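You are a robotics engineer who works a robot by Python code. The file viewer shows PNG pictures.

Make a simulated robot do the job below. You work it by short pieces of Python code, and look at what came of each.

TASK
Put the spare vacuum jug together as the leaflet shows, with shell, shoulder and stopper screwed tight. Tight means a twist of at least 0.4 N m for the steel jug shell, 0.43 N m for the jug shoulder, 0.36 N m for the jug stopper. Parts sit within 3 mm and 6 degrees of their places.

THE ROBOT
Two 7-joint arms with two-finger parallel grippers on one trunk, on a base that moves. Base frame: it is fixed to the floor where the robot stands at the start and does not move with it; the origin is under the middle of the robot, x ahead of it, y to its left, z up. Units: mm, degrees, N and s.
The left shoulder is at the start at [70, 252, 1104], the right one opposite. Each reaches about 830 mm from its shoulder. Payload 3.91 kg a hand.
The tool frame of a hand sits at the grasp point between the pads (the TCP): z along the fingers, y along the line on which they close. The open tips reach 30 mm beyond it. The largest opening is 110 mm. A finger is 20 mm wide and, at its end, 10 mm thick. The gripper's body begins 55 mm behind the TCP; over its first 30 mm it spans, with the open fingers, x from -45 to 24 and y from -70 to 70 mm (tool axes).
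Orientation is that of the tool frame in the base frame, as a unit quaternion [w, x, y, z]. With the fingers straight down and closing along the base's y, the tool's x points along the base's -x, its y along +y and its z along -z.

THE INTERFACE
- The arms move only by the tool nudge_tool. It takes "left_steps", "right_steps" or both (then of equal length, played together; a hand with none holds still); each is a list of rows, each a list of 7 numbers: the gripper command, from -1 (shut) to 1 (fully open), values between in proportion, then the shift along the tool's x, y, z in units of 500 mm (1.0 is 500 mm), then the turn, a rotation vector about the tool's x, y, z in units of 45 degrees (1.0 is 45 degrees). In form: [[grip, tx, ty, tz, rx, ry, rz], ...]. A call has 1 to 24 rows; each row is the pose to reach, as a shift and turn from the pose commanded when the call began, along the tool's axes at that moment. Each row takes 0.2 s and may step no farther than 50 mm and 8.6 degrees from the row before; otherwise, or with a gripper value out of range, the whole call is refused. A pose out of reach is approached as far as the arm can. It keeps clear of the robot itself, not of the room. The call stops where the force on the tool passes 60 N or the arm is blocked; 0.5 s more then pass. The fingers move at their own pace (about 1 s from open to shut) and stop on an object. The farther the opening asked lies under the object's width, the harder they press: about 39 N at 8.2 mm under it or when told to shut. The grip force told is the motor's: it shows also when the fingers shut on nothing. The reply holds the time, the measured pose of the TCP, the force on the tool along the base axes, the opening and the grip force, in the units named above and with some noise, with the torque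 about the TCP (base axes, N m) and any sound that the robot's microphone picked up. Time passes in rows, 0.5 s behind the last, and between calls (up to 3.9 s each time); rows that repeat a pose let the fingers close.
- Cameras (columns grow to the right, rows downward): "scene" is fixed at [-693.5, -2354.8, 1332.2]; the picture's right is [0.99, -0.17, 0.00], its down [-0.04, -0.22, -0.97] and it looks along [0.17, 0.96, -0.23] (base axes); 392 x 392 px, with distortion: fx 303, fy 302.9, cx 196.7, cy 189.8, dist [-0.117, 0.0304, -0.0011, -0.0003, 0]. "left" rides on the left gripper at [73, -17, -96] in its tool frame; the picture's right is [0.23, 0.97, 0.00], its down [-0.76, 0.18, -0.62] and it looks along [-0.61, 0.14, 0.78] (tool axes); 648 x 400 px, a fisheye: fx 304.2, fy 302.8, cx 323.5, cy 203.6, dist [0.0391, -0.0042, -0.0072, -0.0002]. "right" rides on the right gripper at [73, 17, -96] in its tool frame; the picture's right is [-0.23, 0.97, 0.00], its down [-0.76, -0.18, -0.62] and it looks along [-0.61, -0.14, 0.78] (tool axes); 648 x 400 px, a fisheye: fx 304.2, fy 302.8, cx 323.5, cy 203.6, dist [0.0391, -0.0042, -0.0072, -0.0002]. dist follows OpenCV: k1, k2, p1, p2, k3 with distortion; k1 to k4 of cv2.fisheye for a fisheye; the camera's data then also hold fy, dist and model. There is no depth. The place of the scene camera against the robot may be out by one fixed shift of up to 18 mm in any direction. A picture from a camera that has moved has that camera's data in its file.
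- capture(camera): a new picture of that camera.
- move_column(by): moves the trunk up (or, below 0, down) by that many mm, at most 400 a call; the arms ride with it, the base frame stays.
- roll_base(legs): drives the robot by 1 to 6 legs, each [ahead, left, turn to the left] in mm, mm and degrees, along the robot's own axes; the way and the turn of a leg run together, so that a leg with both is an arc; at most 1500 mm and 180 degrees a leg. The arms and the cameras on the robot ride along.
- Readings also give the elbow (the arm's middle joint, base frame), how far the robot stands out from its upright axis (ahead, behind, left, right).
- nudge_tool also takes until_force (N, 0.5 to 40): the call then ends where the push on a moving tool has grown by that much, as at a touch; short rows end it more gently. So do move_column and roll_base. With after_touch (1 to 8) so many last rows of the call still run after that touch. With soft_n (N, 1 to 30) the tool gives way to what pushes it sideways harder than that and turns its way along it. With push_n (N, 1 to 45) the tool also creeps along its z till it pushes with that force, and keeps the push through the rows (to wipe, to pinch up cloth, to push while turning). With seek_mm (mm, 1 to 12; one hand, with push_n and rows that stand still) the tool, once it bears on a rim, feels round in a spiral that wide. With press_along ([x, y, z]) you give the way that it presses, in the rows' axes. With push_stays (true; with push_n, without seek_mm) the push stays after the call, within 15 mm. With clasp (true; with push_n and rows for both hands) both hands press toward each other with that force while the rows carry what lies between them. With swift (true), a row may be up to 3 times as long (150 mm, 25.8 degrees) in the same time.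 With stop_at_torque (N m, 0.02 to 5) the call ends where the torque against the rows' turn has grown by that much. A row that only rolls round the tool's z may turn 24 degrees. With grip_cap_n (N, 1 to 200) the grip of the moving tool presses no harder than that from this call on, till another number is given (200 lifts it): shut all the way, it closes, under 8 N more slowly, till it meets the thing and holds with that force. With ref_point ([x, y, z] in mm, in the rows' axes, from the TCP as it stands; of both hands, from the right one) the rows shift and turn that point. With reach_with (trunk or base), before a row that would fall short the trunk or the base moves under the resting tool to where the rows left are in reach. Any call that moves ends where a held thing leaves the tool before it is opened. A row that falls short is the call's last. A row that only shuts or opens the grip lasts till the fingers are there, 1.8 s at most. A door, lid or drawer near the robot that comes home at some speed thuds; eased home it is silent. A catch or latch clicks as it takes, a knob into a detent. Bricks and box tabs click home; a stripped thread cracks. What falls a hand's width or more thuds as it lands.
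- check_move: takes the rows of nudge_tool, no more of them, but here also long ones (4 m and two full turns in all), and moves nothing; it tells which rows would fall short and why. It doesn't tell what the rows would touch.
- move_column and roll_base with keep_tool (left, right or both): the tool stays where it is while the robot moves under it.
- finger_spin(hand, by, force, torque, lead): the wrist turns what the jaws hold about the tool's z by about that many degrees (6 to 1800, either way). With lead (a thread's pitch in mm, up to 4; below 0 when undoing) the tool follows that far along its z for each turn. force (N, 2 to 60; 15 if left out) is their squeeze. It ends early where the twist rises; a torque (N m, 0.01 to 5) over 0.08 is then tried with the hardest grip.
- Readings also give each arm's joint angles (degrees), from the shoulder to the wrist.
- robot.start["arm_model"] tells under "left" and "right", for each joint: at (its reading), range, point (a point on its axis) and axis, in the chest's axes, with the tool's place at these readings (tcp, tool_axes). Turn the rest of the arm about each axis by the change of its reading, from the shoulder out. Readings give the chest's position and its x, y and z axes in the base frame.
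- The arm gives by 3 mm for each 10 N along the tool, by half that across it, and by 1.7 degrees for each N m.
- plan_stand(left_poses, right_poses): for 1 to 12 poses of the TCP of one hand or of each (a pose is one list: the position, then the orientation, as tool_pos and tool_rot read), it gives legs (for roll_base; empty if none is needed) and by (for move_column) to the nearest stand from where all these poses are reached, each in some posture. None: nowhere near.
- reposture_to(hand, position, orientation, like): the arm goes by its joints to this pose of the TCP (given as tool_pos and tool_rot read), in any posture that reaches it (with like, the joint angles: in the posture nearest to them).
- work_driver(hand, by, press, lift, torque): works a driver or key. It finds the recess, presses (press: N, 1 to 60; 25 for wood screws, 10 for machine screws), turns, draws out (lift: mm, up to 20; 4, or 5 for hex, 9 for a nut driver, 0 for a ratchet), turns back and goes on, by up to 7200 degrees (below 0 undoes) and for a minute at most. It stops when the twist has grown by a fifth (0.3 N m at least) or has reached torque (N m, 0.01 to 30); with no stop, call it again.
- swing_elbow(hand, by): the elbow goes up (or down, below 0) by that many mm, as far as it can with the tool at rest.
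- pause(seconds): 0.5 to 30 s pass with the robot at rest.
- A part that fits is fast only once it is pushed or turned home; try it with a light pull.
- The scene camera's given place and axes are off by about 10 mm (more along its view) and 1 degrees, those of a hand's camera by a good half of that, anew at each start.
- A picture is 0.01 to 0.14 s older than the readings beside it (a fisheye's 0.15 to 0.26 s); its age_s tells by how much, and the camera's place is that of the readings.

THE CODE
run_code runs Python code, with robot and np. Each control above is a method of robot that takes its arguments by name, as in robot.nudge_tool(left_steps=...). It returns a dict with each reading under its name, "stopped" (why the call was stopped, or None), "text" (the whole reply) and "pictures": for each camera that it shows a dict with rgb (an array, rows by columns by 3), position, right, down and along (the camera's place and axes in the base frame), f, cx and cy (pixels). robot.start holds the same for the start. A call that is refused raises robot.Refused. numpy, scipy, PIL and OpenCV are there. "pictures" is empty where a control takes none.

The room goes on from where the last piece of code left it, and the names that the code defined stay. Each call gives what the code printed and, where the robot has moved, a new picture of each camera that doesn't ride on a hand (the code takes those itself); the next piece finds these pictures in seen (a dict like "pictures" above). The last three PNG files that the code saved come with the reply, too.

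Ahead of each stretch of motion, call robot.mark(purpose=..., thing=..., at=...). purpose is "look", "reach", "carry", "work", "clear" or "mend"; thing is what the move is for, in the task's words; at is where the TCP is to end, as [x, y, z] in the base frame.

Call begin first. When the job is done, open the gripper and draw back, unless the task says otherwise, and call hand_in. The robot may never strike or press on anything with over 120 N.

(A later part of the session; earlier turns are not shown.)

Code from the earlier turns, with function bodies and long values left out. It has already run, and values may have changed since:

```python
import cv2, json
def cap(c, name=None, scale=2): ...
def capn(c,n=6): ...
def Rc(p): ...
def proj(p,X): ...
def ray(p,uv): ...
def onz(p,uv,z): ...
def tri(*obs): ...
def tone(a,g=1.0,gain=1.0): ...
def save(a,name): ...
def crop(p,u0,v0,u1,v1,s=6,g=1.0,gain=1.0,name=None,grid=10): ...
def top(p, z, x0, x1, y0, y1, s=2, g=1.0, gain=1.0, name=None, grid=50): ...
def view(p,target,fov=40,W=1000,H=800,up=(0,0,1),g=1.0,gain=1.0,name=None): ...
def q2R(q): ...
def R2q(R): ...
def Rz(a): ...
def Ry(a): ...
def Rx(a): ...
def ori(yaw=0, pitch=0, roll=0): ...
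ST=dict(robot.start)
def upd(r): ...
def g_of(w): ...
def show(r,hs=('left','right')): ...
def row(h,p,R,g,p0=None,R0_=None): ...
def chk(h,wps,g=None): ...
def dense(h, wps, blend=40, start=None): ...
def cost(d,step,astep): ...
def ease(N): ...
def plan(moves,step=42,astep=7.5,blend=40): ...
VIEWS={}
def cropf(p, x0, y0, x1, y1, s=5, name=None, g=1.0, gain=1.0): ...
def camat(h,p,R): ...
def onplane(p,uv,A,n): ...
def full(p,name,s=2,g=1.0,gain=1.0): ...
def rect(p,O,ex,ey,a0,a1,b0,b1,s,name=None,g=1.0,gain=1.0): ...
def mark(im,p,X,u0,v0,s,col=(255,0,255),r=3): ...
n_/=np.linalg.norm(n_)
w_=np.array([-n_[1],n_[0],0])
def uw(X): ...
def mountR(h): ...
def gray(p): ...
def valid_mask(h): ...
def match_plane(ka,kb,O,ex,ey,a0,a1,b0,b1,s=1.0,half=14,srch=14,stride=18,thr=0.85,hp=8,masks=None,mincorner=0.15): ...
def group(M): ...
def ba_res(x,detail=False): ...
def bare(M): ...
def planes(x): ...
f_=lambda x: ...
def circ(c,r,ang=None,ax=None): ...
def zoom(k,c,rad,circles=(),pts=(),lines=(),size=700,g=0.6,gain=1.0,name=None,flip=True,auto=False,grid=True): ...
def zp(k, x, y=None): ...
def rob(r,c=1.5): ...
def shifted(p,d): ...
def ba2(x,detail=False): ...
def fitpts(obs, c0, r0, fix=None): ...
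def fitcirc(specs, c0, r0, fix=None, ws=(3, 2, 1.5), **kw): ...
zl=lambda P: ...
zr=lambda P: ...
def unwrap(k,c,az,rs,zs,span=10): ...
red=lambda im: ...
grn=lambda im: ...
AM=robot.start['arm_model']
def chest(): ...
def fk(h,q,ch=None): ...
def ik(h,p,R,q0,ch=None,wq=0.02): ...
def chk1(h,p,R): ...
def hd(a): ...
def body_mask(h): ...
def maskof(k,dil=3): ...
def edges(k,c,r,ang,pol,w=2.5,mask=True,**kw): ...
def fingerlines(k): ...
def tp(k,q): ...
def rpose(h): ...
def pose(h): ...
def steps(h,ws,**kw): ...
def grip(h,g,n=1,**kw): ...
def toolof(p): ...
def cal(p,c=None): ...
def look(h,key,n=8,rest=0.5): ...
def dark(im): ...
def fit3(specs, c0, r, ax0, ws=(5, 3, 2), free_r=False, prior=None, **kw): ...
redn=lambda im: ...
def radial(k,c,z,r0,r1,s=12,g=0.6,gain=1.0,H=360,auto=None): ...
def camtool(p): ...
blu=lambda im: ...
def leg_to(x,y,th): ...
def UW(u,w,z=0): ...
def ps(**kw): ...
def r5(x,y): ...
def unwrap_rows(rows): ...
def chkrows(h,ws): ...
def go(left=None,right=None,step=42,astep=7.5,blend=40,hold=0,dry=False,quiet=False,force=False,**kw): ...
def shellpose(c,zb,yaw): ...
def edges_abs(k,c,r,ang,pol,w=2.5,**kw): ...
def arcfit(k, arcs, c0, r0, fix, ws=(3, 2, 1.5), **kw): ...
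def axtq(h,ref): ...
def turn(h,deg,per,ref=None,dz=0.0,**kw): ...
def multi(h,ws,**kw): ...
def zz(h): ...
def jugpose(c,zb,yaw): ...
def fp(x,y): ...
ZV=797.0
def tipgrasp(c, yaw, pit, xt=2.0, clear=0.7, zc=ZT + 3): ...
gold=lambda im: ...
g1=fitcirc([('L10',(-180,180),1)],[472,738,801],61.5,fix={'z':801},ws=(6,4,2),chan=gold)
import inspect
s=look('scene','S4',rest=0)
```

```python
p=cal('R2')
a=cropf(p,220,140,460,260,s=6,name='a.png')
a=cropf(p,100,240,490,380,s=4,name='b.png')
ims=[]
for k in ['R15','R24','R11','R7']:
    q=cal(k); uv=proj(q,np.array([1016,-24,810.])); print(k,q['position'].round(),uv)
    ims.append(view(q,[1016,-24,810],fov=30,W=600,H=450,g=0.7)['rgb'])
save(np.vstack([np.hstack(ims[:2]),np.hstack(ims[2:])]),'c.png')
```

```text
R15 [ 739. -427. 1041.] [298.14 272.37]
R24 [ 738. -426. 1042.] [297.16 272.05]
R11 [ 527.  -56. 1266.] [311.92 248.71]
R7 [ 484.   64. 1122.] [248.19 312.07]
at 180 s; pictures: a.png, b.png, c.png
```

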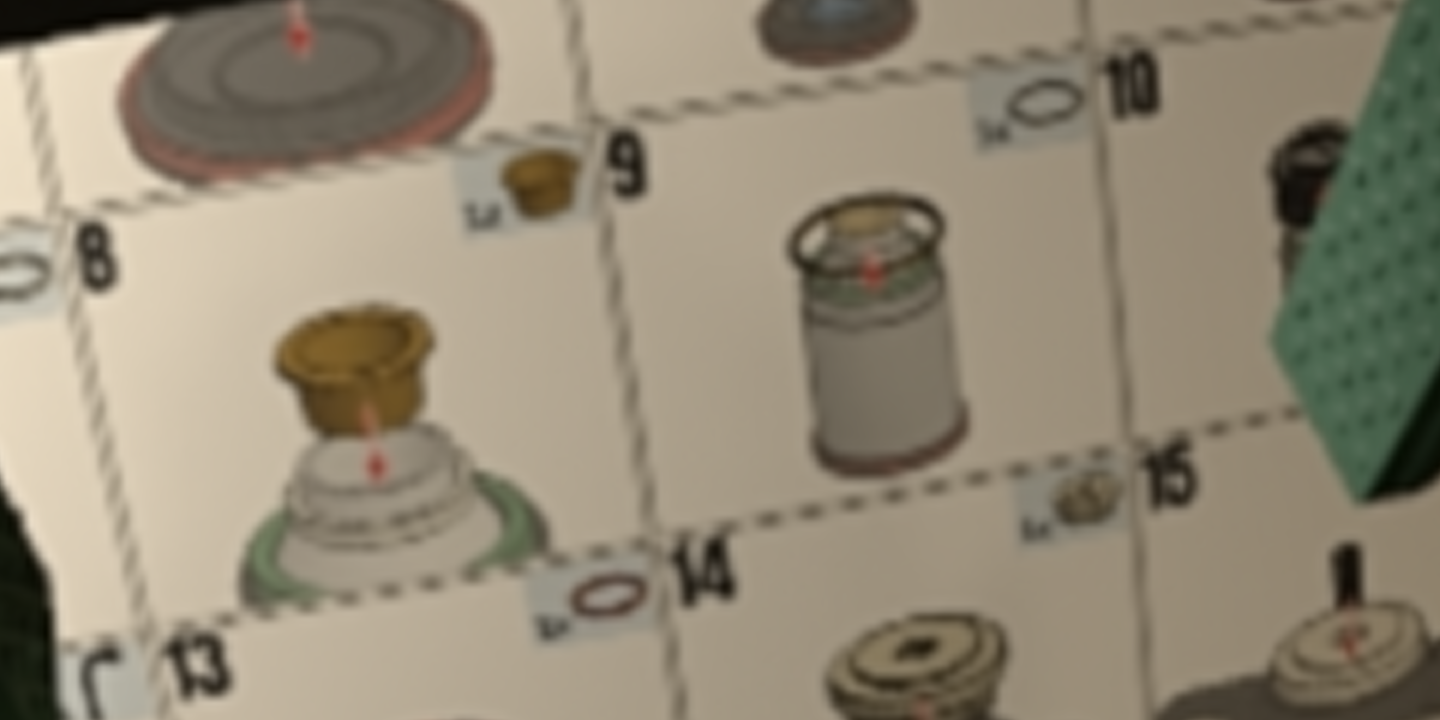

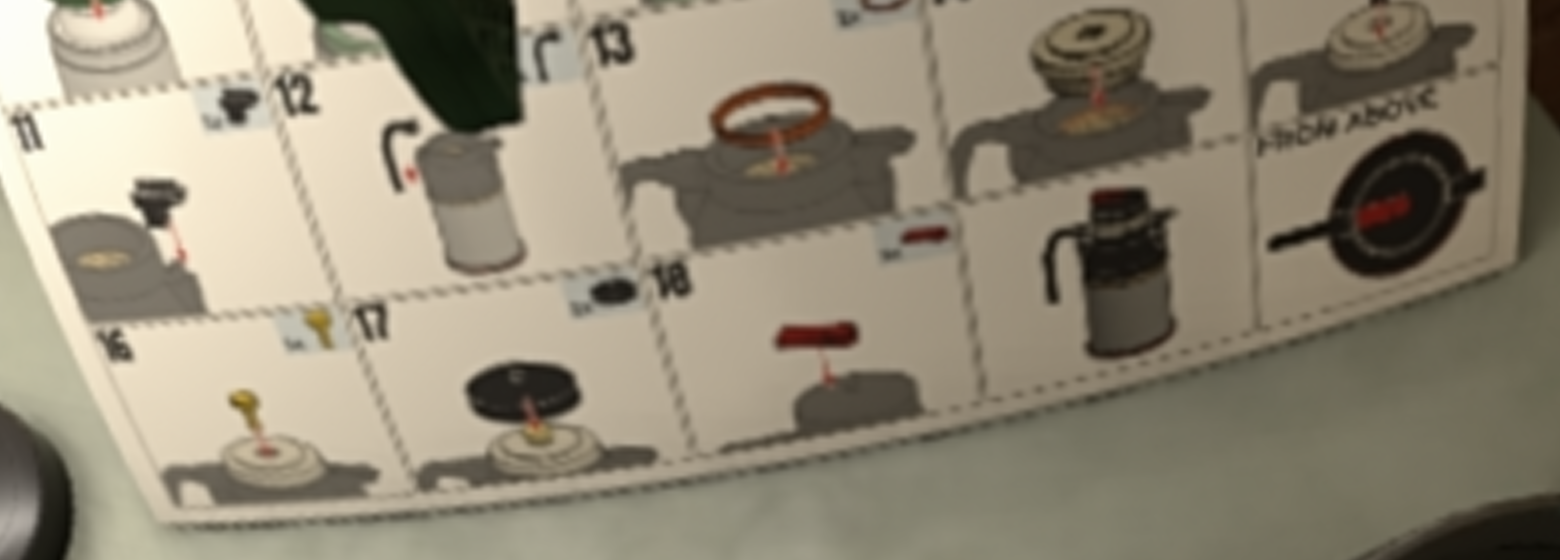

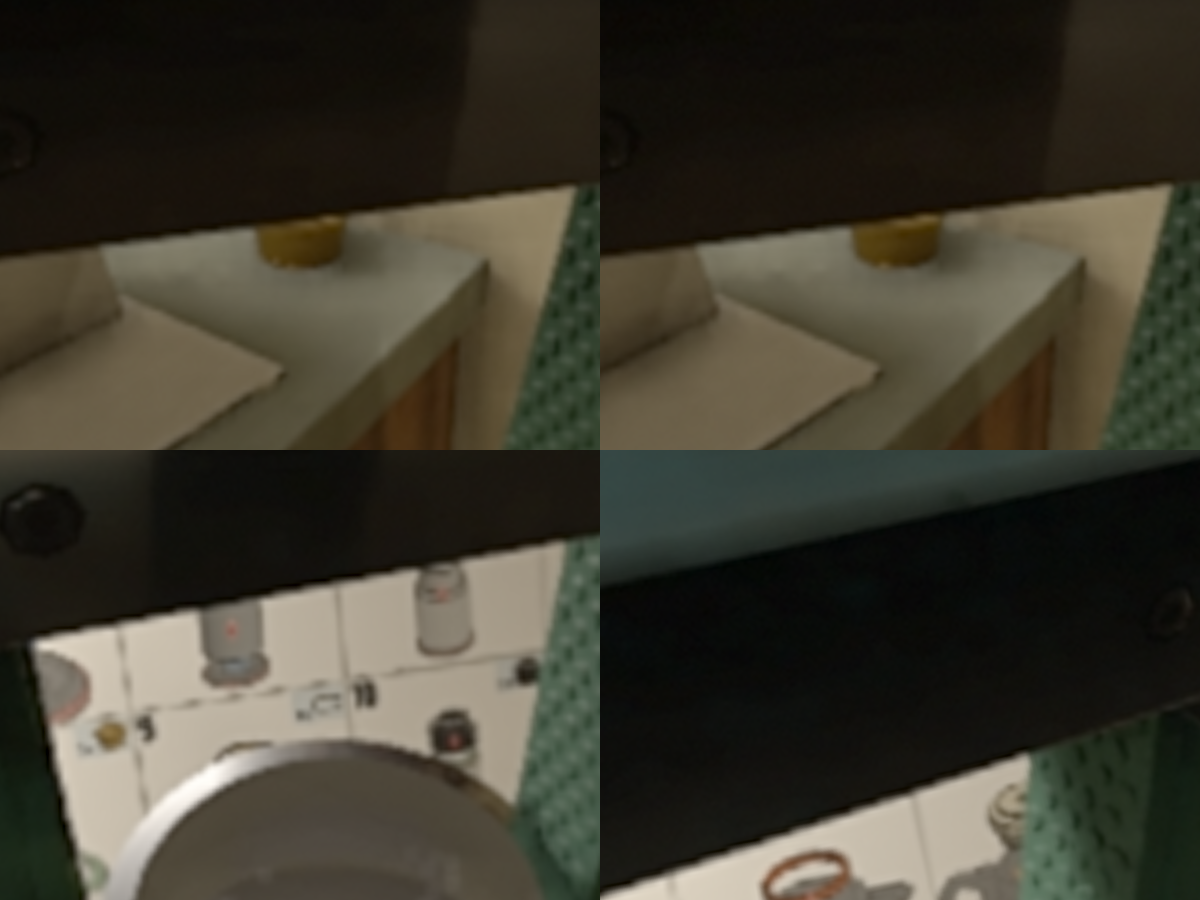

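```python
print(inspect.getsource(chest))
for h in ('left','right'):
    q=np.array(ST[h+'_joint angles']); p,R,P,A=fk(h,q); print(h,q,p.round(1),pose(h)[0]); print(((P-p)@R).round(1)); print(P.round()); print(AM[h]['range'])
print({k:v for k,v in ST.items() if not k.startswith(('left_','right_')) and k!='text'})
s=VIEWS['S4']
for n,(x,y) in dict(c1=(385,908),c2=(577,870),c3=(533,792),cnt1=(757,695),cnt2=(840,662),rb1=(595,697),rb2=(643,692)).items():
    X=onz(s,(x/2.5,y/2.5),0); print(n,X.round(),uw(X).round())
```

```text
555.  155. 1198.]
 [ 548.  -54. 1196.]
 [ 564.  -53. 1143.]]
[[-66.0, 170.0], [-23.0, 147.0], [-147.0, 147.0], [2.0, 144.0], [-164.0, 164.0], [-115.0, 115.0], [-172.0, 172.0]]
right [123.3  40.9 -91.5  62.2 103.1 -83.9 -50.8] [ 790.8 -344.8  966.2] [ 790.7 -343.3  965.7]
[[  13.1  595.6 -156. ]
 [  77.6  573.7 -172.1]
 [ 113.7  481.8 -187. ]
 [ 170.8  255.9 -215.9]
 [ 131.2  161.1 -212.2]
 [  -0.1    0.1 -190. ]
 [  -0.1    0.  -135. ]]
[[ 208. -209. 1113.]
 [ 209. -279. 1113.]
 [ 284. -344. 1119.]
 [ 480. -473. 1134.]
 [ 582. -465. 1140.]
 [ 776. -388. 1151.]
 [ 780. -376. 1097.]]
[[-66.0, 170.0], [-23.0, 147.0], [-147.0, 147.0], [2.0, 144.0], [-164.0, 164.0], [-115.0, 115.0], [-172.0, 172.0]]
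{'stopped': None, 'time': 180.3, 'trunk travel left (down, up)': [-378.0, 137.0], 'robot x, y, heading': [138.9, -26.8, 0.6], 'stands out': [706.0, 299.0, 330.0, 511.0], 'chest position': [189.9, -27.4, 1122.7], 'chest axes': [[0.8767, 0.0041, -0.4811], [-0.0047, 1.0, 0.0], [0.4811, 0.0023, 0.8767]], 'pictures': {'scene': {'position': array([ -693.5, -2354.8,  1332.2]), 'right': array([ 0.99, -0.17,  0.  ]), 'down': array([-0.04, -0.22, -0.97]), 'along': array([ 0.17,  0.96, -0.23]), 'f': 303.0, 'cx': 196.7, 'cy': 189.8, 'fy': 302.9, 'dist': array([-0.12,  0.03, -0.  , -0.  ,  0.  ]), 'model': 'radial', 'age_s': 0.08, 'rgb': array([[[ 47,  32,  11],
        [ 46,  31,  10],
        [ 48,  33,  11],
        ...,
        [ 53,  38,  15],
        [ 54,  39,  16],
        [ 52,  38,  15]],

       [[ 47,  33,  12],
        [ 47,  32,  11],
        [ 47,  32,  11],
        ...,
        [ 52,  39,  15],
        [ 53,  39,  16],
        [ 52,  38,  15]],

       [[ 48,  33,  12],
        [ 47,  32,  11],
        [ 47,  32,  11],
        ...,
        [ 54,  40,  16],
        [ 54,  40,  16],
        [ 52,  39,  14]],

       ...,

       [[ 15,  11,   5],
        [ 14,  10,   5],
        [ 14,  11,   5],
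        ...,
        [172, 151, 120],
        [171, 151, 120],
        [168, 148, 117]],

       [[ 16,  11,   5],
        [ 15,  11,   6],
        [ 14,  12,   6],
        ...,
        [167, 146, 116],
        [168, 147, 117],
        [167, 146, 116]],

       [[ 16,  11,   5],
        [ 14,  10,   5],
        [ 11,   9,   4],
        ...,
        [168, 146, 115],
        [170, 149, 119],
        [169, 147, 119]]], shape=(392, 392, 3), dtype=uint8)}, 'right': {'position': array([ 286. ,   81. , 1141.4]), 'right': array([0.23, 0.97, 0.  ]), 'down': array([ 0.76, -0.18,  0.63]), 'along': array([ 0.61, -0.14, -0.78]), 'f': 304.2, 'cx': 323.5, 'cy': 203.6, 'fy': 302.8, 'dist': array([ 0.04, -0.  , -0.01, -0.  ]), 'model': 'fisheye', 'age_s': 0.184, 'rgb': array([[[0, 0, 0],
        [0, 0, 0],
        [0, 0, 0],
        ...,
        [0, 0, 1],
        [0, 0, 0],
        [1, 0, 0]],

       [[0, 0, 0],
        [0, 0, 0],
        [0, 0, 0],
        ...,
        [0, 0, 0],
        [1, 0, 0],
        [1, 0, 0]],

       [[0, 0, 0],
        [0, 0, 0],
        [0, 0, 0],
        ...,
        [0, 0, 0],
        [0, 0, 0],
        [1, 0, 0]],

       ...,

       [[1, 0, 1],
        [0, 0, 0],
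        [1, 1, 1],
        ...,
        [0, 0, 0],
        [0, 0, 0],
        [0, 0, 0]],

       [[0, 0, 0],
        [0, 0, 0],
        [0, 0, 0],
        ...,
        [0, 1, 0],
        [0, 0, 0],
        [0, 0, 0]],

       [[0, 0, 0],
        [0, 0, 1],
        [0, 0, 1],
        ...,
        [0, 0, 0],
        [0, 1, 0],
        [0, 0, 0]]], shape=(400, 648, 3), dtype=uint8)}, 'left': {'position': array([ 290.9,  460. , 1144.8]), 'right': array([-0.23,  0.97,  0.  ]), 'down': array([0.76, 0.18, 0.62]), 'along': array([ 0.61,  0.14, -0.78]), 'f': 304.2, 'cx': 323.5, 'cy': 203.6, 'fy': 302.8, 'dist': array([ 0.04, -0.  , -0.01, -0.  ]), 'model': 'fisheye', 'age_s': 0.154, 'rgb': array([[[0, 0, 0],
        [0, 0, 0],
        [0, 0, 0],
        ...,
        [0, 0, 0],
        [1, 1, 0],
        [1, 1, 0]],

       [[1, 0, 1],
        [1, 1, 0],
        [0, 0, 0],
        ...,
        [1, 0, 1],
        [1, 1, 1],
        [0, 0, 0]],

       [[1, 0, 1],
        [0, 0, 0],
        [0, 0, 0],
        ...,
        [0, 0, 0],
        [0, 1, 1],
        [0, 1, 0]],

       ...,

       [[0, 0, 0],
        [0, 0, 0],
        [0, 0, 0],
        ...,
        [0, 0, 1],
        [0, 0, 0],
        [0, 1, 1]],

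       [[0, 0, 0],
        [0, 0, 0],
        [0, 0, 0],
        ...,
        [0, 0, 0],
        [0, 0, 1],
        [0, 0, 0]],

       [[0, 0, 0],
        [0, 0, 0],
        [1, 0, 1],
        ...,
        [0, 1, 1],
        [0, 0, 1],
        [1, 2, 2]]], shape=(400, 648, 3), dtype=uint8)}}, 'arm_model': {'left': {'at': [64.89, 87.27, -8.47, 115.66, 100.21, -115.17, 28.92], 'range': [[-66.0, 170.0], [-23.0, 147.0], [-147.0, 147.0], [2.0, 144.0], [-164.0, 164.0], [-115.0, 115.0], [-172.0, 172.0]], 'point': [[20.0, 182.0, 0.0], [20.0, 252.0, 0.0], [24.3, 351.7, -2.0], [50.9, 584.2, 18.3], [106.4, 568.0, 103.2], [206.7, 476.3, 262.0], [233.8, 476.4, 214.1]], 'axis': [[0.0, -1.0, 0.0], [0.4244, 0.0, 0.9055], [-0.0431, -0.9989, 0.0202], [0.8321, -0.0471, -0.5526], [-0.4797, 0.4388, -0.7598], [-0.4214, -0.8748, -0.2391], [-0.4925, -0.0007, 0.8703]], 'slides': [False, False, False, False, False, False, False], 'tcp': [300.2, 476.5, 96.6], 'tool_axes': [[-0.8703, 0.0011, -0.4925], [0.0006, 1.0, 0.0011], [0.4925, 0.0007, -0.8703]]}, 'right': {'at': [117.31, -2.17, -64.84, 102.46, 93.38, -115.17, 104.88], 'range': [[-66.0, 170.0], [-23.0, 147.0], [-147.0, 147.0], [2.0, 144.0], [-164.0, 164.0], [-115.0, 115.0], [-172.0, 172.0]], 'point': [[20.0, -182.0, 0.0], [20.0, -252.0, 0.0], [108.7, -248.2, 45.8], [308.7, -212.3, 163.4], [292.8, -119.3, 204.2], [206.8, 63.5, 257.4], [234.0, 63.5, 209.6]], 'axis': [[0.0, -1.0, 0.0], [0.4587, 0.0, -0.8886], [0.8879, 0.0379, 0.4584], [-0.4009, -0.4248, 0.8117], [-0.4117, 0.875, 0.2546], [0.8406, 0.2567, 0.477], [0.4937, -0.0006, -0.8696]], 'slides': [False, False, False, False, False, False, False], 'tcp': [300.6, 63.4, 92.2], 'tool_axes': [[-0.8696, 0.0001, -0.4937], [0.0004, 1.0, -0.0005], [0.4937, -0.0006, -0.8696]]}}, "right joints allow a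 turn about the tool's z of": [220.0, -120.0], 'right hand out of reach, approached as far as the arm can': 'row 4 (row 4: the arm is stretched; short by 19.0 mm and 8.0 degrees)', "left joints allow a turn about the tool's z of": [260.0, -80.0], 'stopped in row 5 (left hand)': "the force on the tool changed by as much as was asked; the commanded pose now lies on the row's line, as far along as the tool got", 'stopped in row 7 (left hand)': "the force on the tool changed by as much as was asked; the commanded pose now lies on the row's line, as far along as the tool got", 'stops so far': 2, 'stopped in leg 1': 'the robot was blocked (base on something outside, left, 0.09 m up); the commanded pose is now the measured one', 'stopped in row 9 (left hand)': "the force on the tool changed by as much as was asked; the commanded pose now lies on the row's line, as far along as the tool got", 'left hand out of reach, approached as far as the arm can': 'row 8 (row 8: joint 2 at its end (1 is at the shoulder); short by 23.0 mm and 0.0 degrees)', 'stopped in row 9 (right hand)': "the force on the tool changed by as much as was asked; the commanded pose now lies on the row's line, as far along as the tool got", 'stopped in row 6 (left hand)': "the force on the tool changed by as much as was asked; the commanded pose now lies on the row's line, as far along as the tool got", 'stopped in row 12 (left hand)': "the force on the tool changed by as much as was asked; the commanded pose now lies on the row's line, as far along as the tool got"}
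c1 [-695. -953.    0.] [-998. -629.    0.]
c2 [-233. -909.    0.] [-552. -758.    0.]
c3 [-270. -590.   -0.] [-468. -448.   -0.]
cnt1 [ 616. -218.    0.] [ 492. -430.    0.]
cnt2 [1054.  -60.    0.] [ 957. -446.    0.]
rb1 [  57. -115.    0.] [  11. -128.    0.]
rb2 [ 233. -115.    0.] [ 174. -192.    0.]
at 180 s; pictures: none, as the robot has not moved
```

```python
p=cal('R24')
for n,xy in dict(corner=(801,272),back=(735,248),sleevefront=(698,277),plate=(690,333),platefront=(530,440),strutback=(602,303)).items():
    X=onz(p,fp(*xy),ZV); print(n,X.round(),uw(X).round())
print('floor corner',uw(onz(p,fp(745,680),0)).round(), uw(onz(p,fp(880,740),0)).round())
SL=np.array([1016,-24,825.])
LQ=np.array([[665,215,799],[767,-164,799],[897,-128,1060],[794,283,1060]],float)
def leafpts():
    a,b=np.meshgrid(np.linspace(0,1,42),np.linspace(0,1,30)); a=a.ravel()[:,None]; b=b.ravel()[:,None]
    return (LQ[0]*(1-a)+LQ[1]*a)*(1-b)+(LQ[3]*(1-a)+LQ[2]*a)*b
LP=leafpts()
from scipy.spatial import cKDTree
LT=cKDTree(LP)
def handpts(o=70):
    # surface samples (tool axes) with radius
    S=[]
    for s_ in(-1,1):
        for z in np.arange(25,-50,-10.):
            th=10 if z>8 else 19
            for x in(-5,5): S.append([x,s_*(o/2+th-5),z,5])
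    for x in(-35,-10,14):
        for y in np.arange(-60,61,20.):
            for z in(-65,-78): S.append([x,y,z,11])
    for z in np.arange(-100,-200,-15.): S.append([0,0,z,48])
    for y in(-20,0,20): S.append([73,y*1.5,-96,24]); S.append([45,y,-110,24])
    return np.array(S)
def armpts(h,q,ch,o=70):
    p,R,P,A=fk(h,q,ch); S=handpts(o); pts=[np.c_[p+S[:,:3]@R.T,S[:,3]]]
    for a,b,r in((P[1],P[3],60),(P[3],P[4],55),(P[4],P[5],50)):
        pts.append(np.c_[np.linspace(a,b,8),np.full(8,r)])
    return np.vstack(pts)
def chest_at(x,y,th):
    c,C=chest(); x0,y0,t0=ST['robot x, y, heading']; Rr=Rz(th-t0)
    return Rr@(c-[x0,y0,0])+[x,y,0],Rr@C
WALL=(np.array([1063.,-10,0]),np.array([0.962,0.272,0]))
def clear(S):
    dl=(LT.query(S[:,:3])[0]-S[:,3]).min()
    dw=(-(S[:,:3]-WALL[0])@WALL[1]-S[:,3]).min()
    U=S[:,:3]@n_; W=S[:,:3]@w_
    dx=np.maximum(0,np.maximum(-480-W,404-U)); dc=(np.hypot(dx,np.maximum(S[:,2]-799,0))-S[:,3]).min()
    dj=(np.hypot(np.maximum(np.hypot(S[:,0]-606.5,S[:,1]+52.6)-60,0),np.maximum(S[:,2]-1000,0))-S[:,3]).min()
    return np.round([dl,dw,dc,dj])
```

```text
corner [1085.  -79.  797.] [ 979. -475.  797.]
back [1068.   -6.  797.] [ 990. -400.  797.]
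sleevefront [1004.  -35.  797.] [ 920. -404.  797.]
plate [ 948. -106.  797.] [ 841. -449.  797.]
platefront [ 802. -149.  797.] [ 690. -435.  797.]
strutback [915. -26. 797.] [ 841. -362.  797.]
floor corner [ 974. -468.    0.] [ 996. -732.    0.]
at 180 s; pictures: none, as the robot has not moved
```

```python
WALL=(UW(978,-400),hd(18))
qR=np.array(ST['right_joint angles'])
res=[]
for (u0,w0,th) in [(119,-276,45),(125,-340,23),(130,-400,22),(119,-340,45),(130,-450,30),(160,-500,45),(200,-600,55),(119,-200,45),(119,-140,50)]:
    b=UW(u0,w0); ch=chest_at(b[0],b[1],th); best=[]
    for yaw in(35,45,55,62,70):
        for pit in(25,35,45,55):
            R=ori(yaw,pit); p=SL-R[:,2]*24
            q,e=ik('right',p,R,qR,ch)
            if e<1.5 and q[3]>25:
                c=clear(armpts('right',q,ch)); best.append((min(c[0],c[1]+25,c[2]+25),yaw,pit,c.tolist(),q.round().tolist()))
    best.sort(reverse=True); print((u0,w0,th),b.round())
    for x in best[:3]: print('    ',x)
```

```text
(119, -276, 45) [ 213. -212.    0.]
     (np.float64(32.0), 62, 55, [42.0, 7.0, 11.0, 216.0], [100.0, 60.0, -91.0, 74.0, 94.0, -16.0, -9.0])
     (np.float64(29.0), 70, 55, [62.0, 4.0, 11.0, 213.0], [95.0, 59.0, -82.0, 68.0, 118.0, -24.0, -42.0])
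     (np.float64(29.0), 70, 45, [46.0, 4.0, 17.0, 207.0], [102.0, 56.0, -88.0, 65.0, 107.0, -33.0, -29.0])
(125, -340, 23) [ 242. -270.    0.]
     (np.float64(32.0), 62, 55, [37.0, 7.0, 11.0, 214.0], [101.0, 9.0, -83.0, 33.0, 106.0, -27.0, -35.0])
     (np.float64(20.0), 55, 55, [20.0, 11.0, 11.0, 206.0], [103.0, 11.0, -89.0, 41.0, 86.0, -22.0, -6.0])
     (np.float64(6.0), 55, 45, [6.0, 10.0, 17.0, 189.0], [106.0, 4.0, -91.0, 28.0, 97.0, -34.0, -15.0])
(130, -400, 22) [ 269. -324.    0.]
     (np.float64(20.0), 55, 55, [20.0, 11.0, 11.0, 206.0], [104.0, 0.0, -92.0, 31.0, 88.0, -21.0, -5.0])
     (np.float64(-7.0), 45, 55, [-7.0, 16.0, 11.0, 183.0], [100.0, -0.0, -80.0, 36.0, 48.0, -28.0, 28.0])
     (np.float64(-34.0), 35, 55, [-34.0, 23.0, 11.0, 157.0], [100.0, -3.0, -82.0, 36.0, 33.0, -34.0, 49.0])
(119, -340, 45) [ 236. -272.    0.]
     (np.float64(32.0), 62, 55, [42.0, 7.0, 11.0, 240.0], [91.0, 53.0, -74.0, 74.0, 70.0, -24.0, 7.0])
     (np.float64(32.0), 62, 45, [32.0, 7.0, 17.0, 241.0], [102.0, 51.0, -86.0, 70.0, 80.0, -33.0, 5.0])
     (np.float64(29.0), 70, 55, [65.0, 4.0, 11.0, 253.0], [99.0, 53.0, -87.0, 69.0, 106.0, -20.0, -26.0])
(130, -450, 30) [ 287. -370.    0.]
     (np.float64(32.0), 62, 55, [42.0, 7.0, 11.0, 238.0], [102.0, 11.0, -87.0, 42.0, 80.0, -23.0, -1.0])
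     (np.float64(29.0), 70, 55, [63.0, 4.0, 11.0, 253.0], [101.0, 9.0, -83.0, 34.0, 105.0, -27.0, -34.0])
     (np.float64(28.0), 62, 45, [28.0, 7.0, 17.0, 230.0], [107.0, 4.0, -92.0, 30.0, 94.0, -33.0, -10.0])
(160, -500, 45) [ 333. -405.    0.]
     (np.float64(32.0), 62, 55, [42.0, 7.0, 11.0, 241.0], [83.0, 32.0, -57.0, 75.0, 37.0, -40.0, 26.0])
     (np.float64(32.0), 62, 45, [33.0, 7.0, 17.0, 244.0], [96.0, 33.0, -75.0, 70.0, 53.0, -44.0, 27.0])
     (np.float64(30.0), 62, 35, [30.0, 6.0, 17.0, 246.0], [107.0, 29.0, -88.0, 62.0, 70.0, -48.0, 22.0])
(200, -600, 55) [ 408. -484.    0.]
     (np.float64(32.0), 62, 55, [42.0, 7.0, 11.0, 241.0], [77.0, 35.0, -54.0, 85.0, 23.0, -50.0, 42.0])
     (np.float64(32.0), 62, 45, [34.0, 7.0, 17.0, 244.0], [91.0, 36.0, -69.0, 81.0, 39.0, -53.0, 43.0])
     (np.float64(31.0), 62, 35, [32.0, 6.0, 17.0, 246.0], [102.0, 34.0, -82.0, 74.0, 56.0, -56.0, 39.0])
(119, -200, 45) [ 185. -142.    0.]
     (np.float64(32.0), 62, 55, [37.0, 7.0, 11.0, 170.0], [95.0, 67.0, -86.0, 71.0, 120.0, -19.0, -39.0])
     (np.float64(29.0), 70, 55, [57.0, 4.0, 11.0, 164.0], [89.0, 64.0, -75.0, 64.0, 130.0, -31.0, -58.0])
     (np.float64(29.0), 70, 45, [40.0, 4.0, 17.0, 160.0], [99.0, 62.0, -85.0, 62.0, 118.0, -37.0, -44.0])
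(119, -140, 50) [162. -86.   0.]
     (np.float64(32.0), 62, 55, [33.0, 7.0, 11.0, 125.0], [88.0, 78.0, -83.0, 70.0, 145.0, -22.0, -64.0])
     (np.float64(29.0), 70, 55, [48.0, 4.0, 11.0, 118.0], [86.0, 75.0, -77.0, 62.0, 150.0, -34.0, -75.0])
     (np.float64(29.0), 70, 45, [31.0, 4.0, 17.0, 116.0], [97.0, 74.0, -86.0, 61.0, 132.0, -39.0, -58.0])
at 180 s; pictures: none, as the robot has not moved
```

```python
for (u0,w0,th) in [(112,-200,38),(112,-230,38),(110,-200,42),(110,-160,42),(115,-260,35),(110,-240,42)]:
    b=UW(u0,w0); ch=chest_at(b[0],b[1],th); best=[]
    for yaw in(58,64):
        for pit in(48,55):
            R=ori(yaw,pit); p=SL-R[:,2]*24
            q,e=ik('right',p,R,qR,ch)
            if e<1.5 and q[3]>25:
                c=clear(armpts('right',q,ch)); best.append((yaw,pit,c.tolist(),q.round().tolist()))
    print((u0,w0,th),b.round())
    for x in best: print('    ',x)
    q,e=ik('right',*pose('right'),qR,ch); print('    kept',q.round(),round(e,1),fk('right',q,ch)[2][3].round())
```

```text
(112, -200, 38) [ 178. -144.    0.]
     (58, 48, [17.0, 9.0, 17.0, 176.0], [102.0, 51.0, -88.0, 61.0, 103.0, -29.0, -21.0])
     (58, 55, [26.0, 9.0, 11.0, 182.0], [99.0, 53.0, -86.0, 63.0, 108.0, -20.0, -28.0])
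     (64, 48, [31.0, 6.0, 17.0, 171.0], [100.0, 50.0, -83.0, 56.0, 112.0, -34.0, -37.0])
     (64, 55, [41.0, 7.0, 11.0, 177.0], [94.0, 51.0, -77.0, 58.0, 118.0, -28.0, -46.0])
    kept [125. 103. -88. 114.  97. -85. -24.] 0.0 [ 551. -594. 1109.]
(112, -230, 38) [ 189. -172.    0.]
     (58, 48, [19.0, 9.0, 17.0, 194.0], [103.0, 49.0, -89.0, 62.0, 97.0, -28.0, -14.0])
     (58, 55, [28.0, 9.0, 11.0, 200.0], [100.0, 51.0, -89.0, 65.0, 100.0, -19.0, -18.0])
     (64, 48, [33.0, 6.0, 17.0, 190.0], [101.0, 48.0, -85.0, 57.0, 108.0, -32.0, -31.0])
     (64, 55, [43.0, 7.0, 11.0, 196.0], [96.0, 50.0, -80.0, 60.0, 113.0, -26.0, -39.0])
    kept [125. 101. -88. 117.  97. -84. -18.] 0.0 [ 573. -615. 1110.]
(110, -200, 42) [ 176. -145.    0.]
     (58, 48, [18.0, 9.0, 17.0, 174.0], [103.0, 59.0, -91.0, 66.0, 103.0, -26.0, -19.0])
     (58, 55, [26.0, 9.0, 11.0, 179.0], [99.0, 60.0, -89.0, 68.0, 110.0, -18.0, -27.0])
     (64, 48, [32.0, 6.0, 17.0, 169.0], [99.0, 57.0, -85.0, 61.0, 113.0, -32.0, -36.0])
     (64, 55, [41.0, 7.0, 11.0, 174.0], [93.0, 59.0, -79.0, 63.0, 121.0, -26.0, -46.0])
    kept [124. 110. -87. 115.  98. -85. -25.] 0.0 [ 545. -587. 1106.]
(110, -160, 42) [ 161. -108.    0.]
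     (58, 48, [15.0, 9.0, 17.0, 149.0], [101.0, 61.0, -88.0, 63.0, 111.0, -28.0, -30.0])
     (58, 55, [23.0, 9.0, 11.0, 154.0], [94.0, 63.0, -83.0, 65.0, 120.0, -22.0, -40.0])
     (64, 48, [27.0, 6.0, 17.0, 143.0], [97.0, 59.0, -82.0, 58.0, 119.0, -35.0, -45.0])
     (64, 55, [38.0, 7.0, 11.0, 148.0], [90.0, 61.0, -74.0, 59.0, 127.0, -30.0, -54.0])
    kept [124. 112. -87. 109.  98. -86. -33.] 0.0 [ 521. -554. 1105.]
(115, -260, 35) [ 203. -199.    0.]
     (58, 48, [20.0, 9.0, 17.0, 212.0], [103.0, 41.0, -88.0, 59.0, 92.0, -29.0, -10.0])
     (58, 55, [29.0, 9.0, 11.0, 217.0], [100.0, 43.0, -87.0, 62.0, 91.0, -21.0, -11.0])
     (64, 48, [34.0, 6.0, 17.0, 208.0], [102.0, 40.0, -85.0, 54.0, 104.0, -32.0, -28.0])
     (64, 55, [44.0, 7.0, 11.0, 215.0], [98.0, 42.0, -82.0, 57.0, 108.0, -25.0, -34.0])
    kept [125.  94. -89. 119.  96. -83. -12.] 0.0 [ 600. -638. 1114.]
(110, -240, 42) [ 191. -182.    0.]
     (58, 48, [20.0, 9.0, 17.0, 197.0], [103.0, 55.0, -90.0, 67.0, 93.0, -26.0, -8.0])
     (58, 55, [29.0, 9.0, 11.0, 202.0], [101.0, 57.0, -91.0, 70.0, 96.0, -17.0, -11.0])
     (64, 48, [34.0, 6.0, 17.0, 194.0], [101.0, 54.0, -87.0, 63.0, 107.0, -30.0, -27.0])
     (64, 55, [44.0, 7.0, 11.0, 199.0], [96.0, 56.0, -83.0, 65.0, 114.0, -22.0, -36.0])
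    kept [125. 107. -88. 120.  97. -84. -18.] 0.0 [ 574. -617. 1107.]
at 180 s; pictures: none, as the robot has not moved
```

```python
p0,R0=pose('left')
robot.mark(purpose='clear',thing='white ring',at=[float(p0[0]-8),float(p0[1]),1062.])
g=g_of(80)
r=steps('left',[(p0,R0,g),(p0+[0,0,10],R0,g),(p0+[-2,0,28],R0,g),(p0+[-6,0,43],R0,g),(p0+[-8,0,48],R0,g)],grip_cap_n=200)
look('left','L35'); look('right','R25',rest=0)
full(cal('L35'),'a.png'); view(cal('R25'),[606,-53,985],fov=22,W=900,H=600,g=0.7,name='b.png');
```

```text
t 182.0 stopped: None
  left [594.1, -52.2, 1061.5] z [0.277, 0.002, -0.961] yaw -0.1 F [-0.5, 1.1, 1.0] T [-0.02, 0.01, -0.01] open 80.1 gf 0.0 
     q [136.1, 9.8, -85.6, 101.0, 92.0, -94.3, 91.0] elb [522.5, 255.0, 1214.0]
  >> left joints allow a turn about the tool's z of: [260.0, -80.0]
  >> stops so far: 2
at 182 s; pictures: scene, a.png, b.png
```

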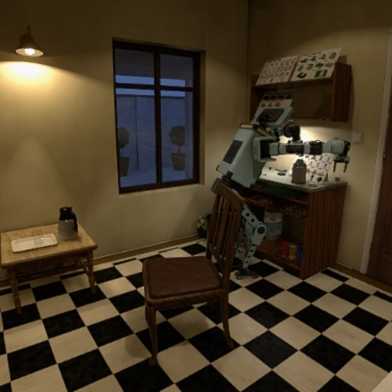

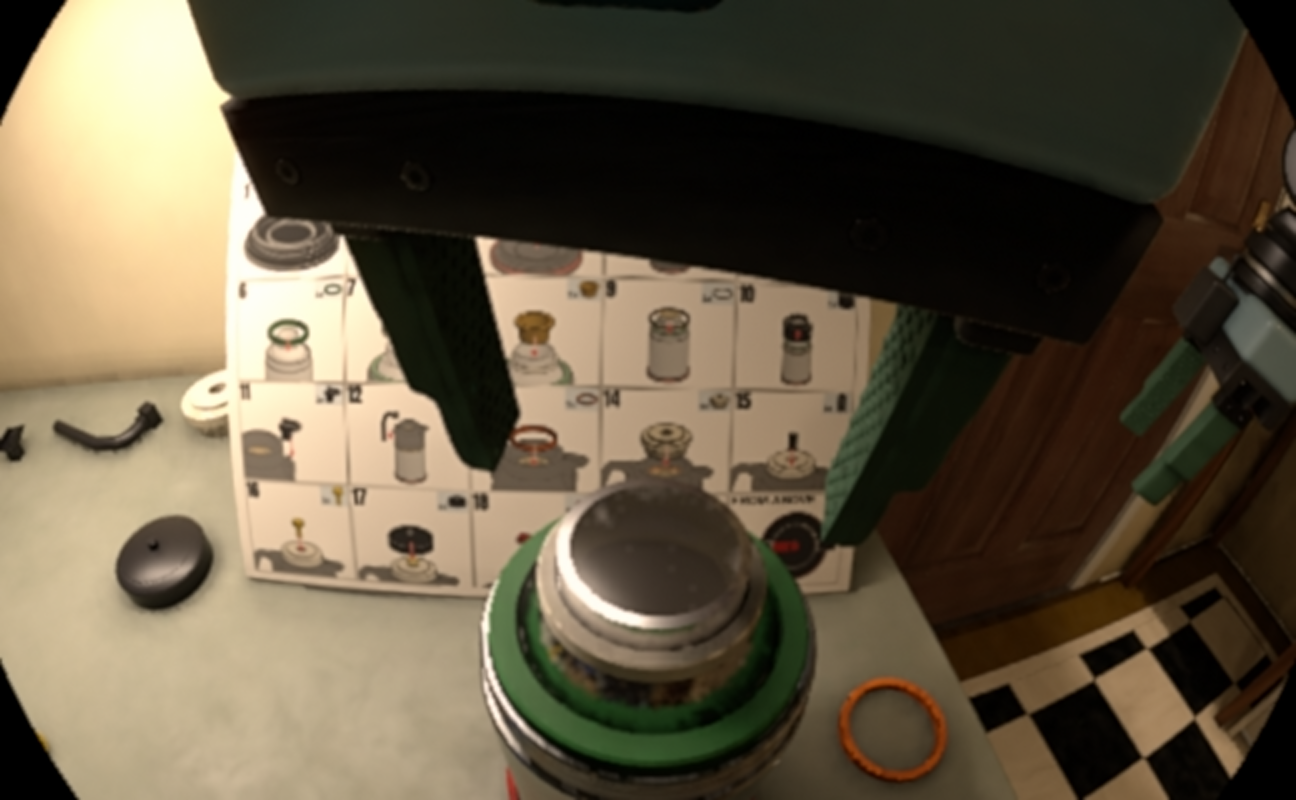

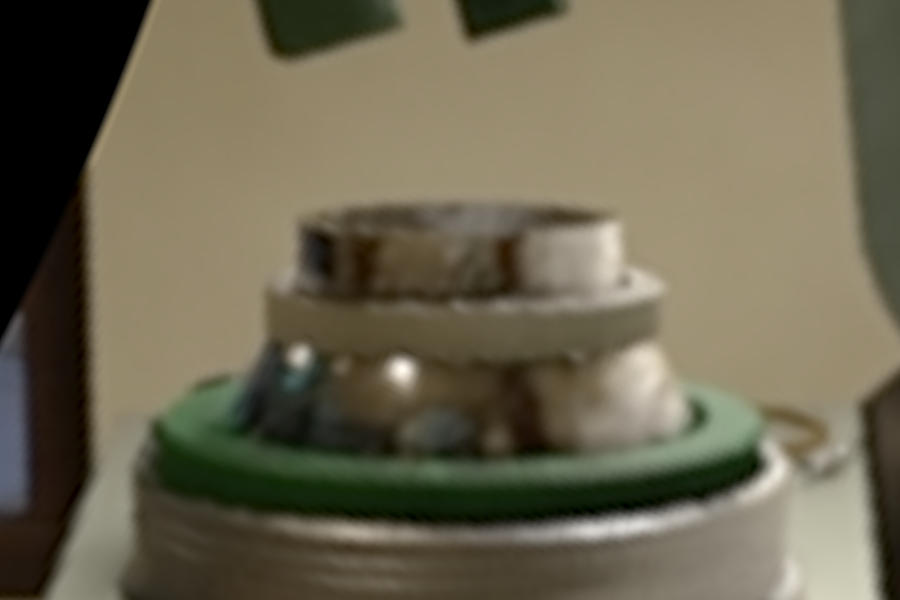

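```python
robot.mark(purpose='reach',thing='ochre sleeve',at=[1006.,-42.,839.])
SSTAR=list(ST['robot x, y, heading'])
b=UW(112,-230); leg=leg_to(b[0],b[1],38); print(leg)
r=upd(robot.roll_base(legs=[leg],keep_tool='right')); show(r); print(ST['robot x, y, heading'])
look('left','L36'); look('right','R26',rest=0)
full(cal('L36'),'a.png'); full(cal('R26'),'b.png')
```

```text
[-0.7352071386731255, -156.68314949275742, 37.4]
t 188.2 stopped: None
  left [564.7, 81.1, 1061.3] z [0.22, 0.171, -0.96] yaw 37.4 F [0.2, 0.1, 1.2] T [0.0, 0.02, 0.0] open 80.1 gf 0.0 
     q [137.1, 9.9, -86.3, 101.0, 92.9, -93.7, 90.9] elb [319.2, 283.8, 1217.7]
  right [790.9, -345.5, 965.8] z [0.075, 0.227, -0.971] yaw 72.2 F [0.2, -0.7, -0.2] T [0.04, 0.01, -0.02] open 69.9 gf 0.0 
     q [124.1, 101.2, -87.3, 117.2, 96.8, -84.2, -18.2] elb [573.5, -618.7, 1108.7]
  >> stops so far: 2
[192.1, -177.3, 37.7]
at 189 s; pictures: scene, a.png, b.png
```

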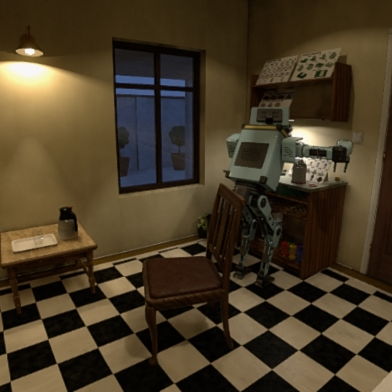

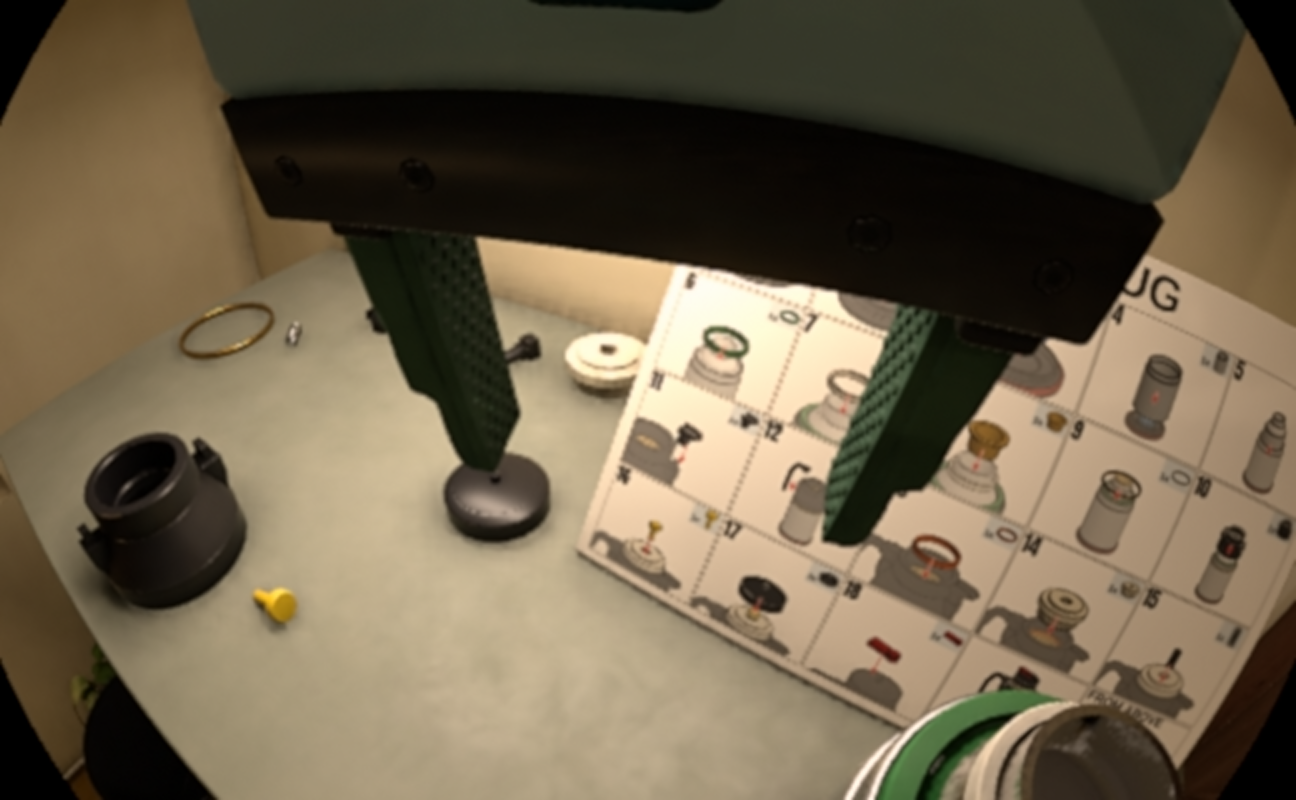

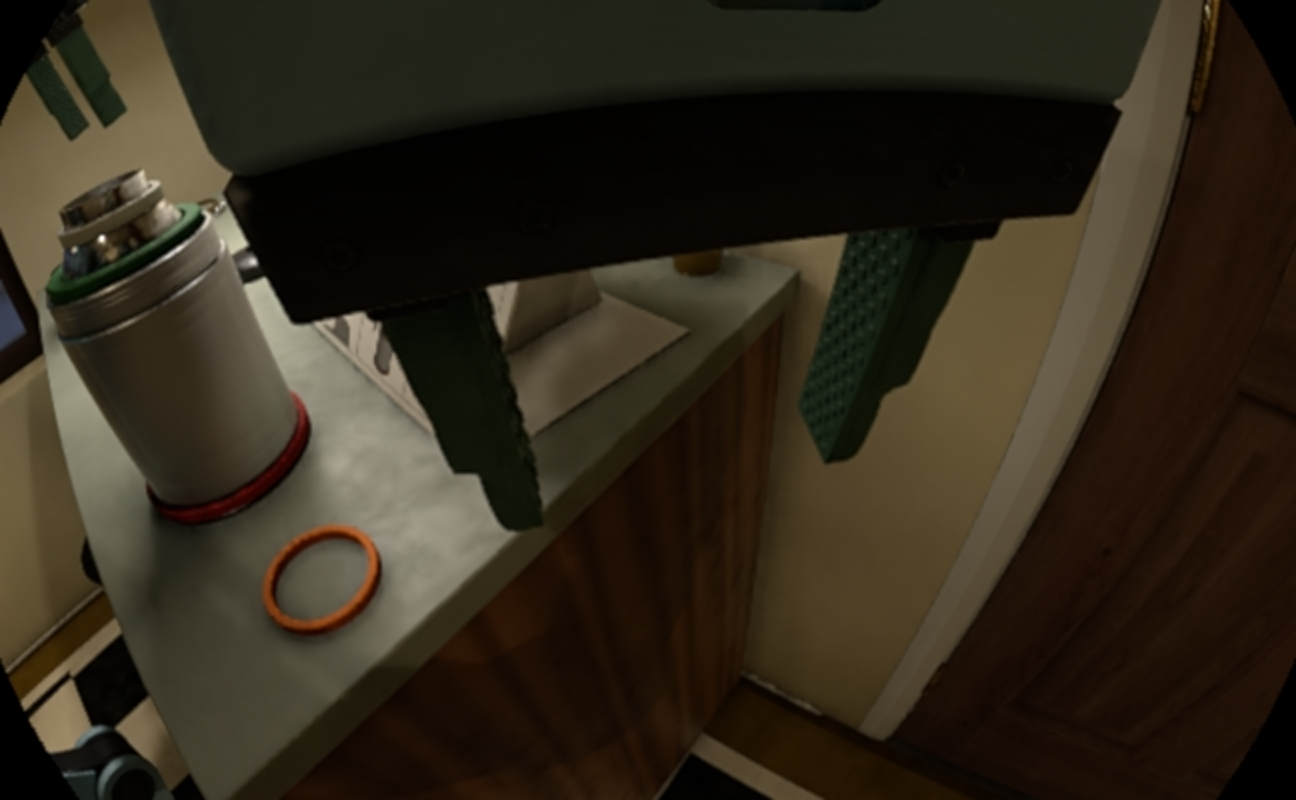

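```python
def pathclear(h,ws,o=70,every=1):
    out,N=plan({h:ws}); q=np.array(ST[h+'_joint angles']); ch=chest()
    for i,(p,R,g) in enumerate(out[h]):
        q,e=ik(h,p,R,q,ch)
        if i%every==0 or i==N-1: print(p.round(),clear(armpts(h,q,ch,(g+1)*55)),q.round(),round(e,1))
RS=ori(62,52)
ws=[(np.array([895.,-250,915]),ori(66,38),g_of(72)),(np.array([958.,-140,872]),RS,g_of(72))]
pathclear('right',ws)
go(right=ws,dry=True);
print(chkrows('right',[ws[0],ws[1],(SL-RS[:,2]*24,RS)]))
```

```text
[ 804. -334.  959.] [165. 273. 161. 218.] [124. 100. -89. 116.  97. -80. -18.] 0.0
[ 830. -310.  947.] [131. 246. 143. 215.] [123.  97. -91. 112.  97. -70. -19.] 0.0
[ 856. -286.  934.] [102. 220. 125. 216.] [121.  94. -94. 108.  98. -61. -19.] 0.0
[ 882. -261.  921.] [ 80. 194. 107. 219.] [119.  91. -96. 104. 100. -51. -20.] 0.0
[ 904. -234.  909.] [ 64. 166.  88. 220.] [117.  86. -98. 100. 102. -42. -21.] 0.0
[ 922. -203.  897.] [ 44. 139.  72. 219.] [115.  82. -98.  96. 102. -35. -20.] 0.0
[ 940. -172.  884.] [ 27. 112.  60. 220.] [112.  76. -99.  92. 103. -28. -20.] 0.0
[ 952. -150.  876.] [ 26.  93.  52. 221.] [110.  73. -98.  88. 105. -24. -21.] 0.0
[ 958. -140.  872.] [ 30.  84.  49. 221.] [109.  71. -98.  86. 105. -22. -22.] 0.0
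9 rows: every row is in reach
every row is in reach
at 189 s; pictures: scene
```

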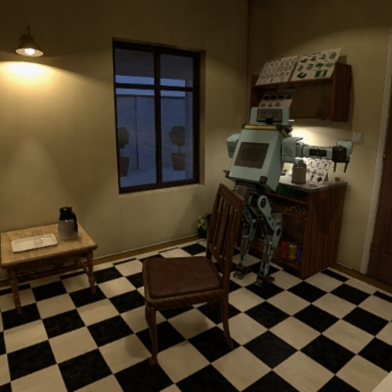

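```python
robot.mark(purpose='reach',thing='ochre sleeve',at=[1006.,-42.,839.])
ws=[(np.array([912.,-255,915]),ori(68,38),g_of(72)),(np.array([972.,-150,874]),ori(64,52),g_of(72))]
pathclear('right',ws,every=2)
r=go(right=ws)
look('right','R27'); full(cal('R27'),'a.png',g=0.7)
```

```text
[ 805. -335.  960.] [166. 271. 162. 220.] [124. 100. -89. 115.  97. -80. -19.] 0.0
[ 863. -292.  936.] [109. 213. 131. 225.] [121.  94. -94. 106. 100. -62. -23.] 0.0
[ 916. -244.  911.] [ 80. 157.  97. 237.] [117.  86. -97.  95. 107. -45. -29.] 0.0
[ 953. -183.  887.] [ 44. 101.  62. 238.] [111.  76. -97.  87. 112. -31. -31.] 0.0
[ 972. -150.  874.] [ 45.  73.  51. 240.] [107.  70. -95.  81. 117. -25. -35.] 0.0
t 191.0 stopped: None
  right [972.5, -148.6, 875.7] z [0.341, 0.706, -0.62] yaw 64.2 F [0.2, -0.8, 0.4] T [-0.01, -0.03, 0.03] open 70.6 gf 0.0 
     q [107.1, 69.9, -95.1, 80.8, 117.3, -25.5, -35.9] elb [693.5, -486.2, 1081.3]
  >> right joints allow a turn about the tool's z of: [240.0, -140.0]
  >> stops so far: 2
at 191 s; pictures: scene, a.png
```

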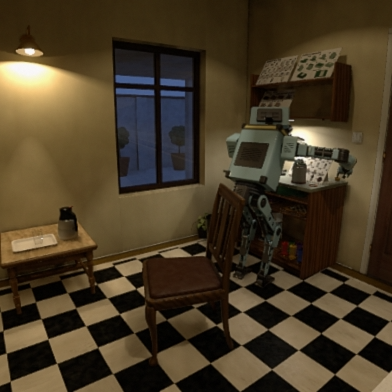

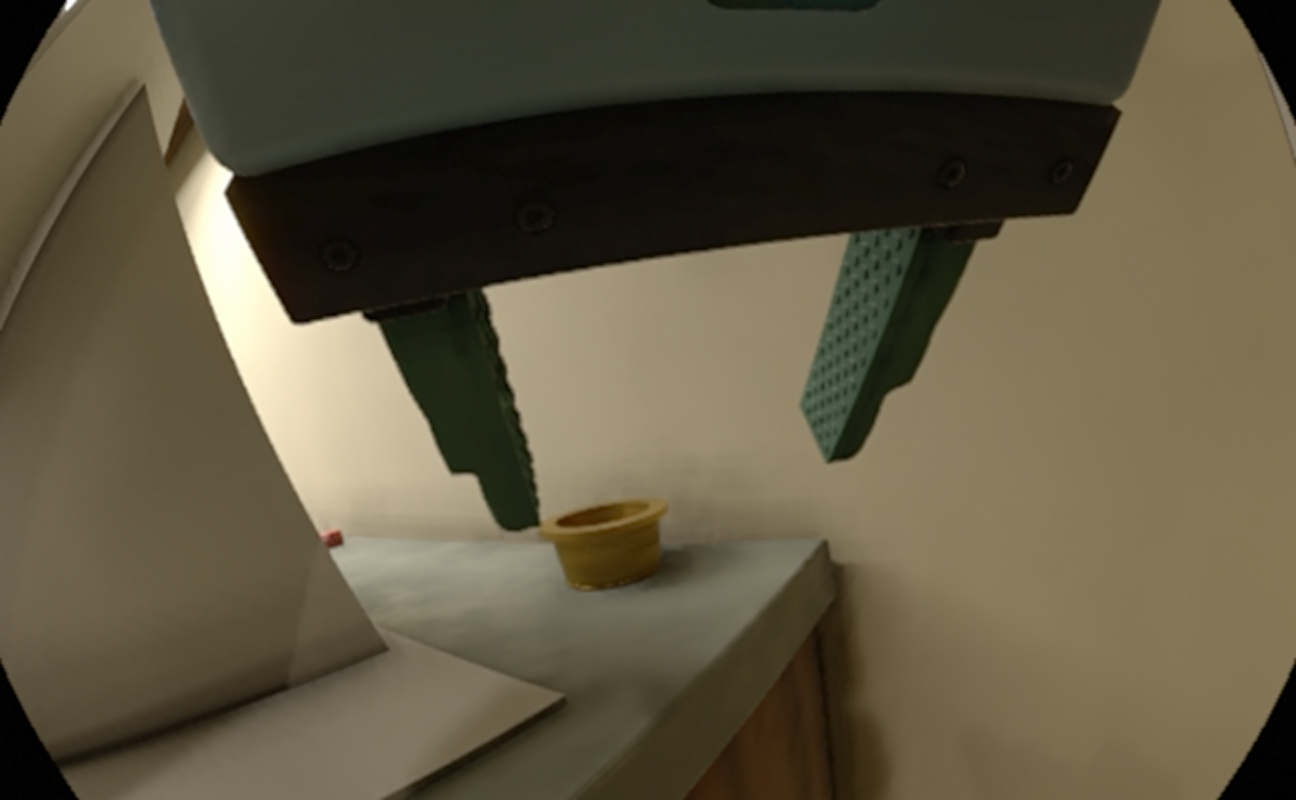

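```python
p=cal('R27'); q=cal('R26'); print(p['position'])
for n,a,b in [('corner',(827,540),(799,270)),('plate',(565,698),(688,330)),('strutback',(388,649),(600,300)),('sleeve bottom',(615,587),(697,275))]:
    X,e=tri((p,fp(*a)),(q,fp(*b))); print(n,X.round(1),uw(X).round(),e, onz(p,fp(*a),ZV).round(1))
for a in [(700,543),(540,542),(400,538),(332,547)]:
    X=onz(p,fp(*a),ZV); print(a,X.round(),uw(X).round())
v=view(p,[1012,-28,812],fov=20,W=1000,H=700,g=0.7,name='a.png')
v2=view(q,[1012,-28,812],fov=14,W=1000,H=500,g=0.6,name='b.png')
```

```text
[ 896.82 -247.55  877.52]
corner [1077.2  -86.1  802. ] [ 969. -478.  802.] [0.04, 0.04] [1089.2  -75.4  797. ]
plate [ 946.1 -109.   800.7] [ 839. -451.  801.] [1.16, 1.16] [ 949.8 -100.3  797. ]
strutback [913.1 -30.2 801.5] [ 837. -366.  801.] [1.15, 1.15] [915.  -14.3 797. ]
sleeve bottom [1002.   -40.4  800.5] [ 916. -408.  801.] [1.08, 1.08] [1008.5  -29.5  797. ]
(700, 543) [1066.  -15.  797.] [ 985. -408.  797.]
(540, 542) [1025.   87.  797.] [ 985. -298.  797.]
(400, 538) [965. 225. 797.] [ 980. -148.  797.]
(332, 547) [914. 260. 797.] [945. -97. 797.]
at 191 s; pictures: a.png, b.png
```

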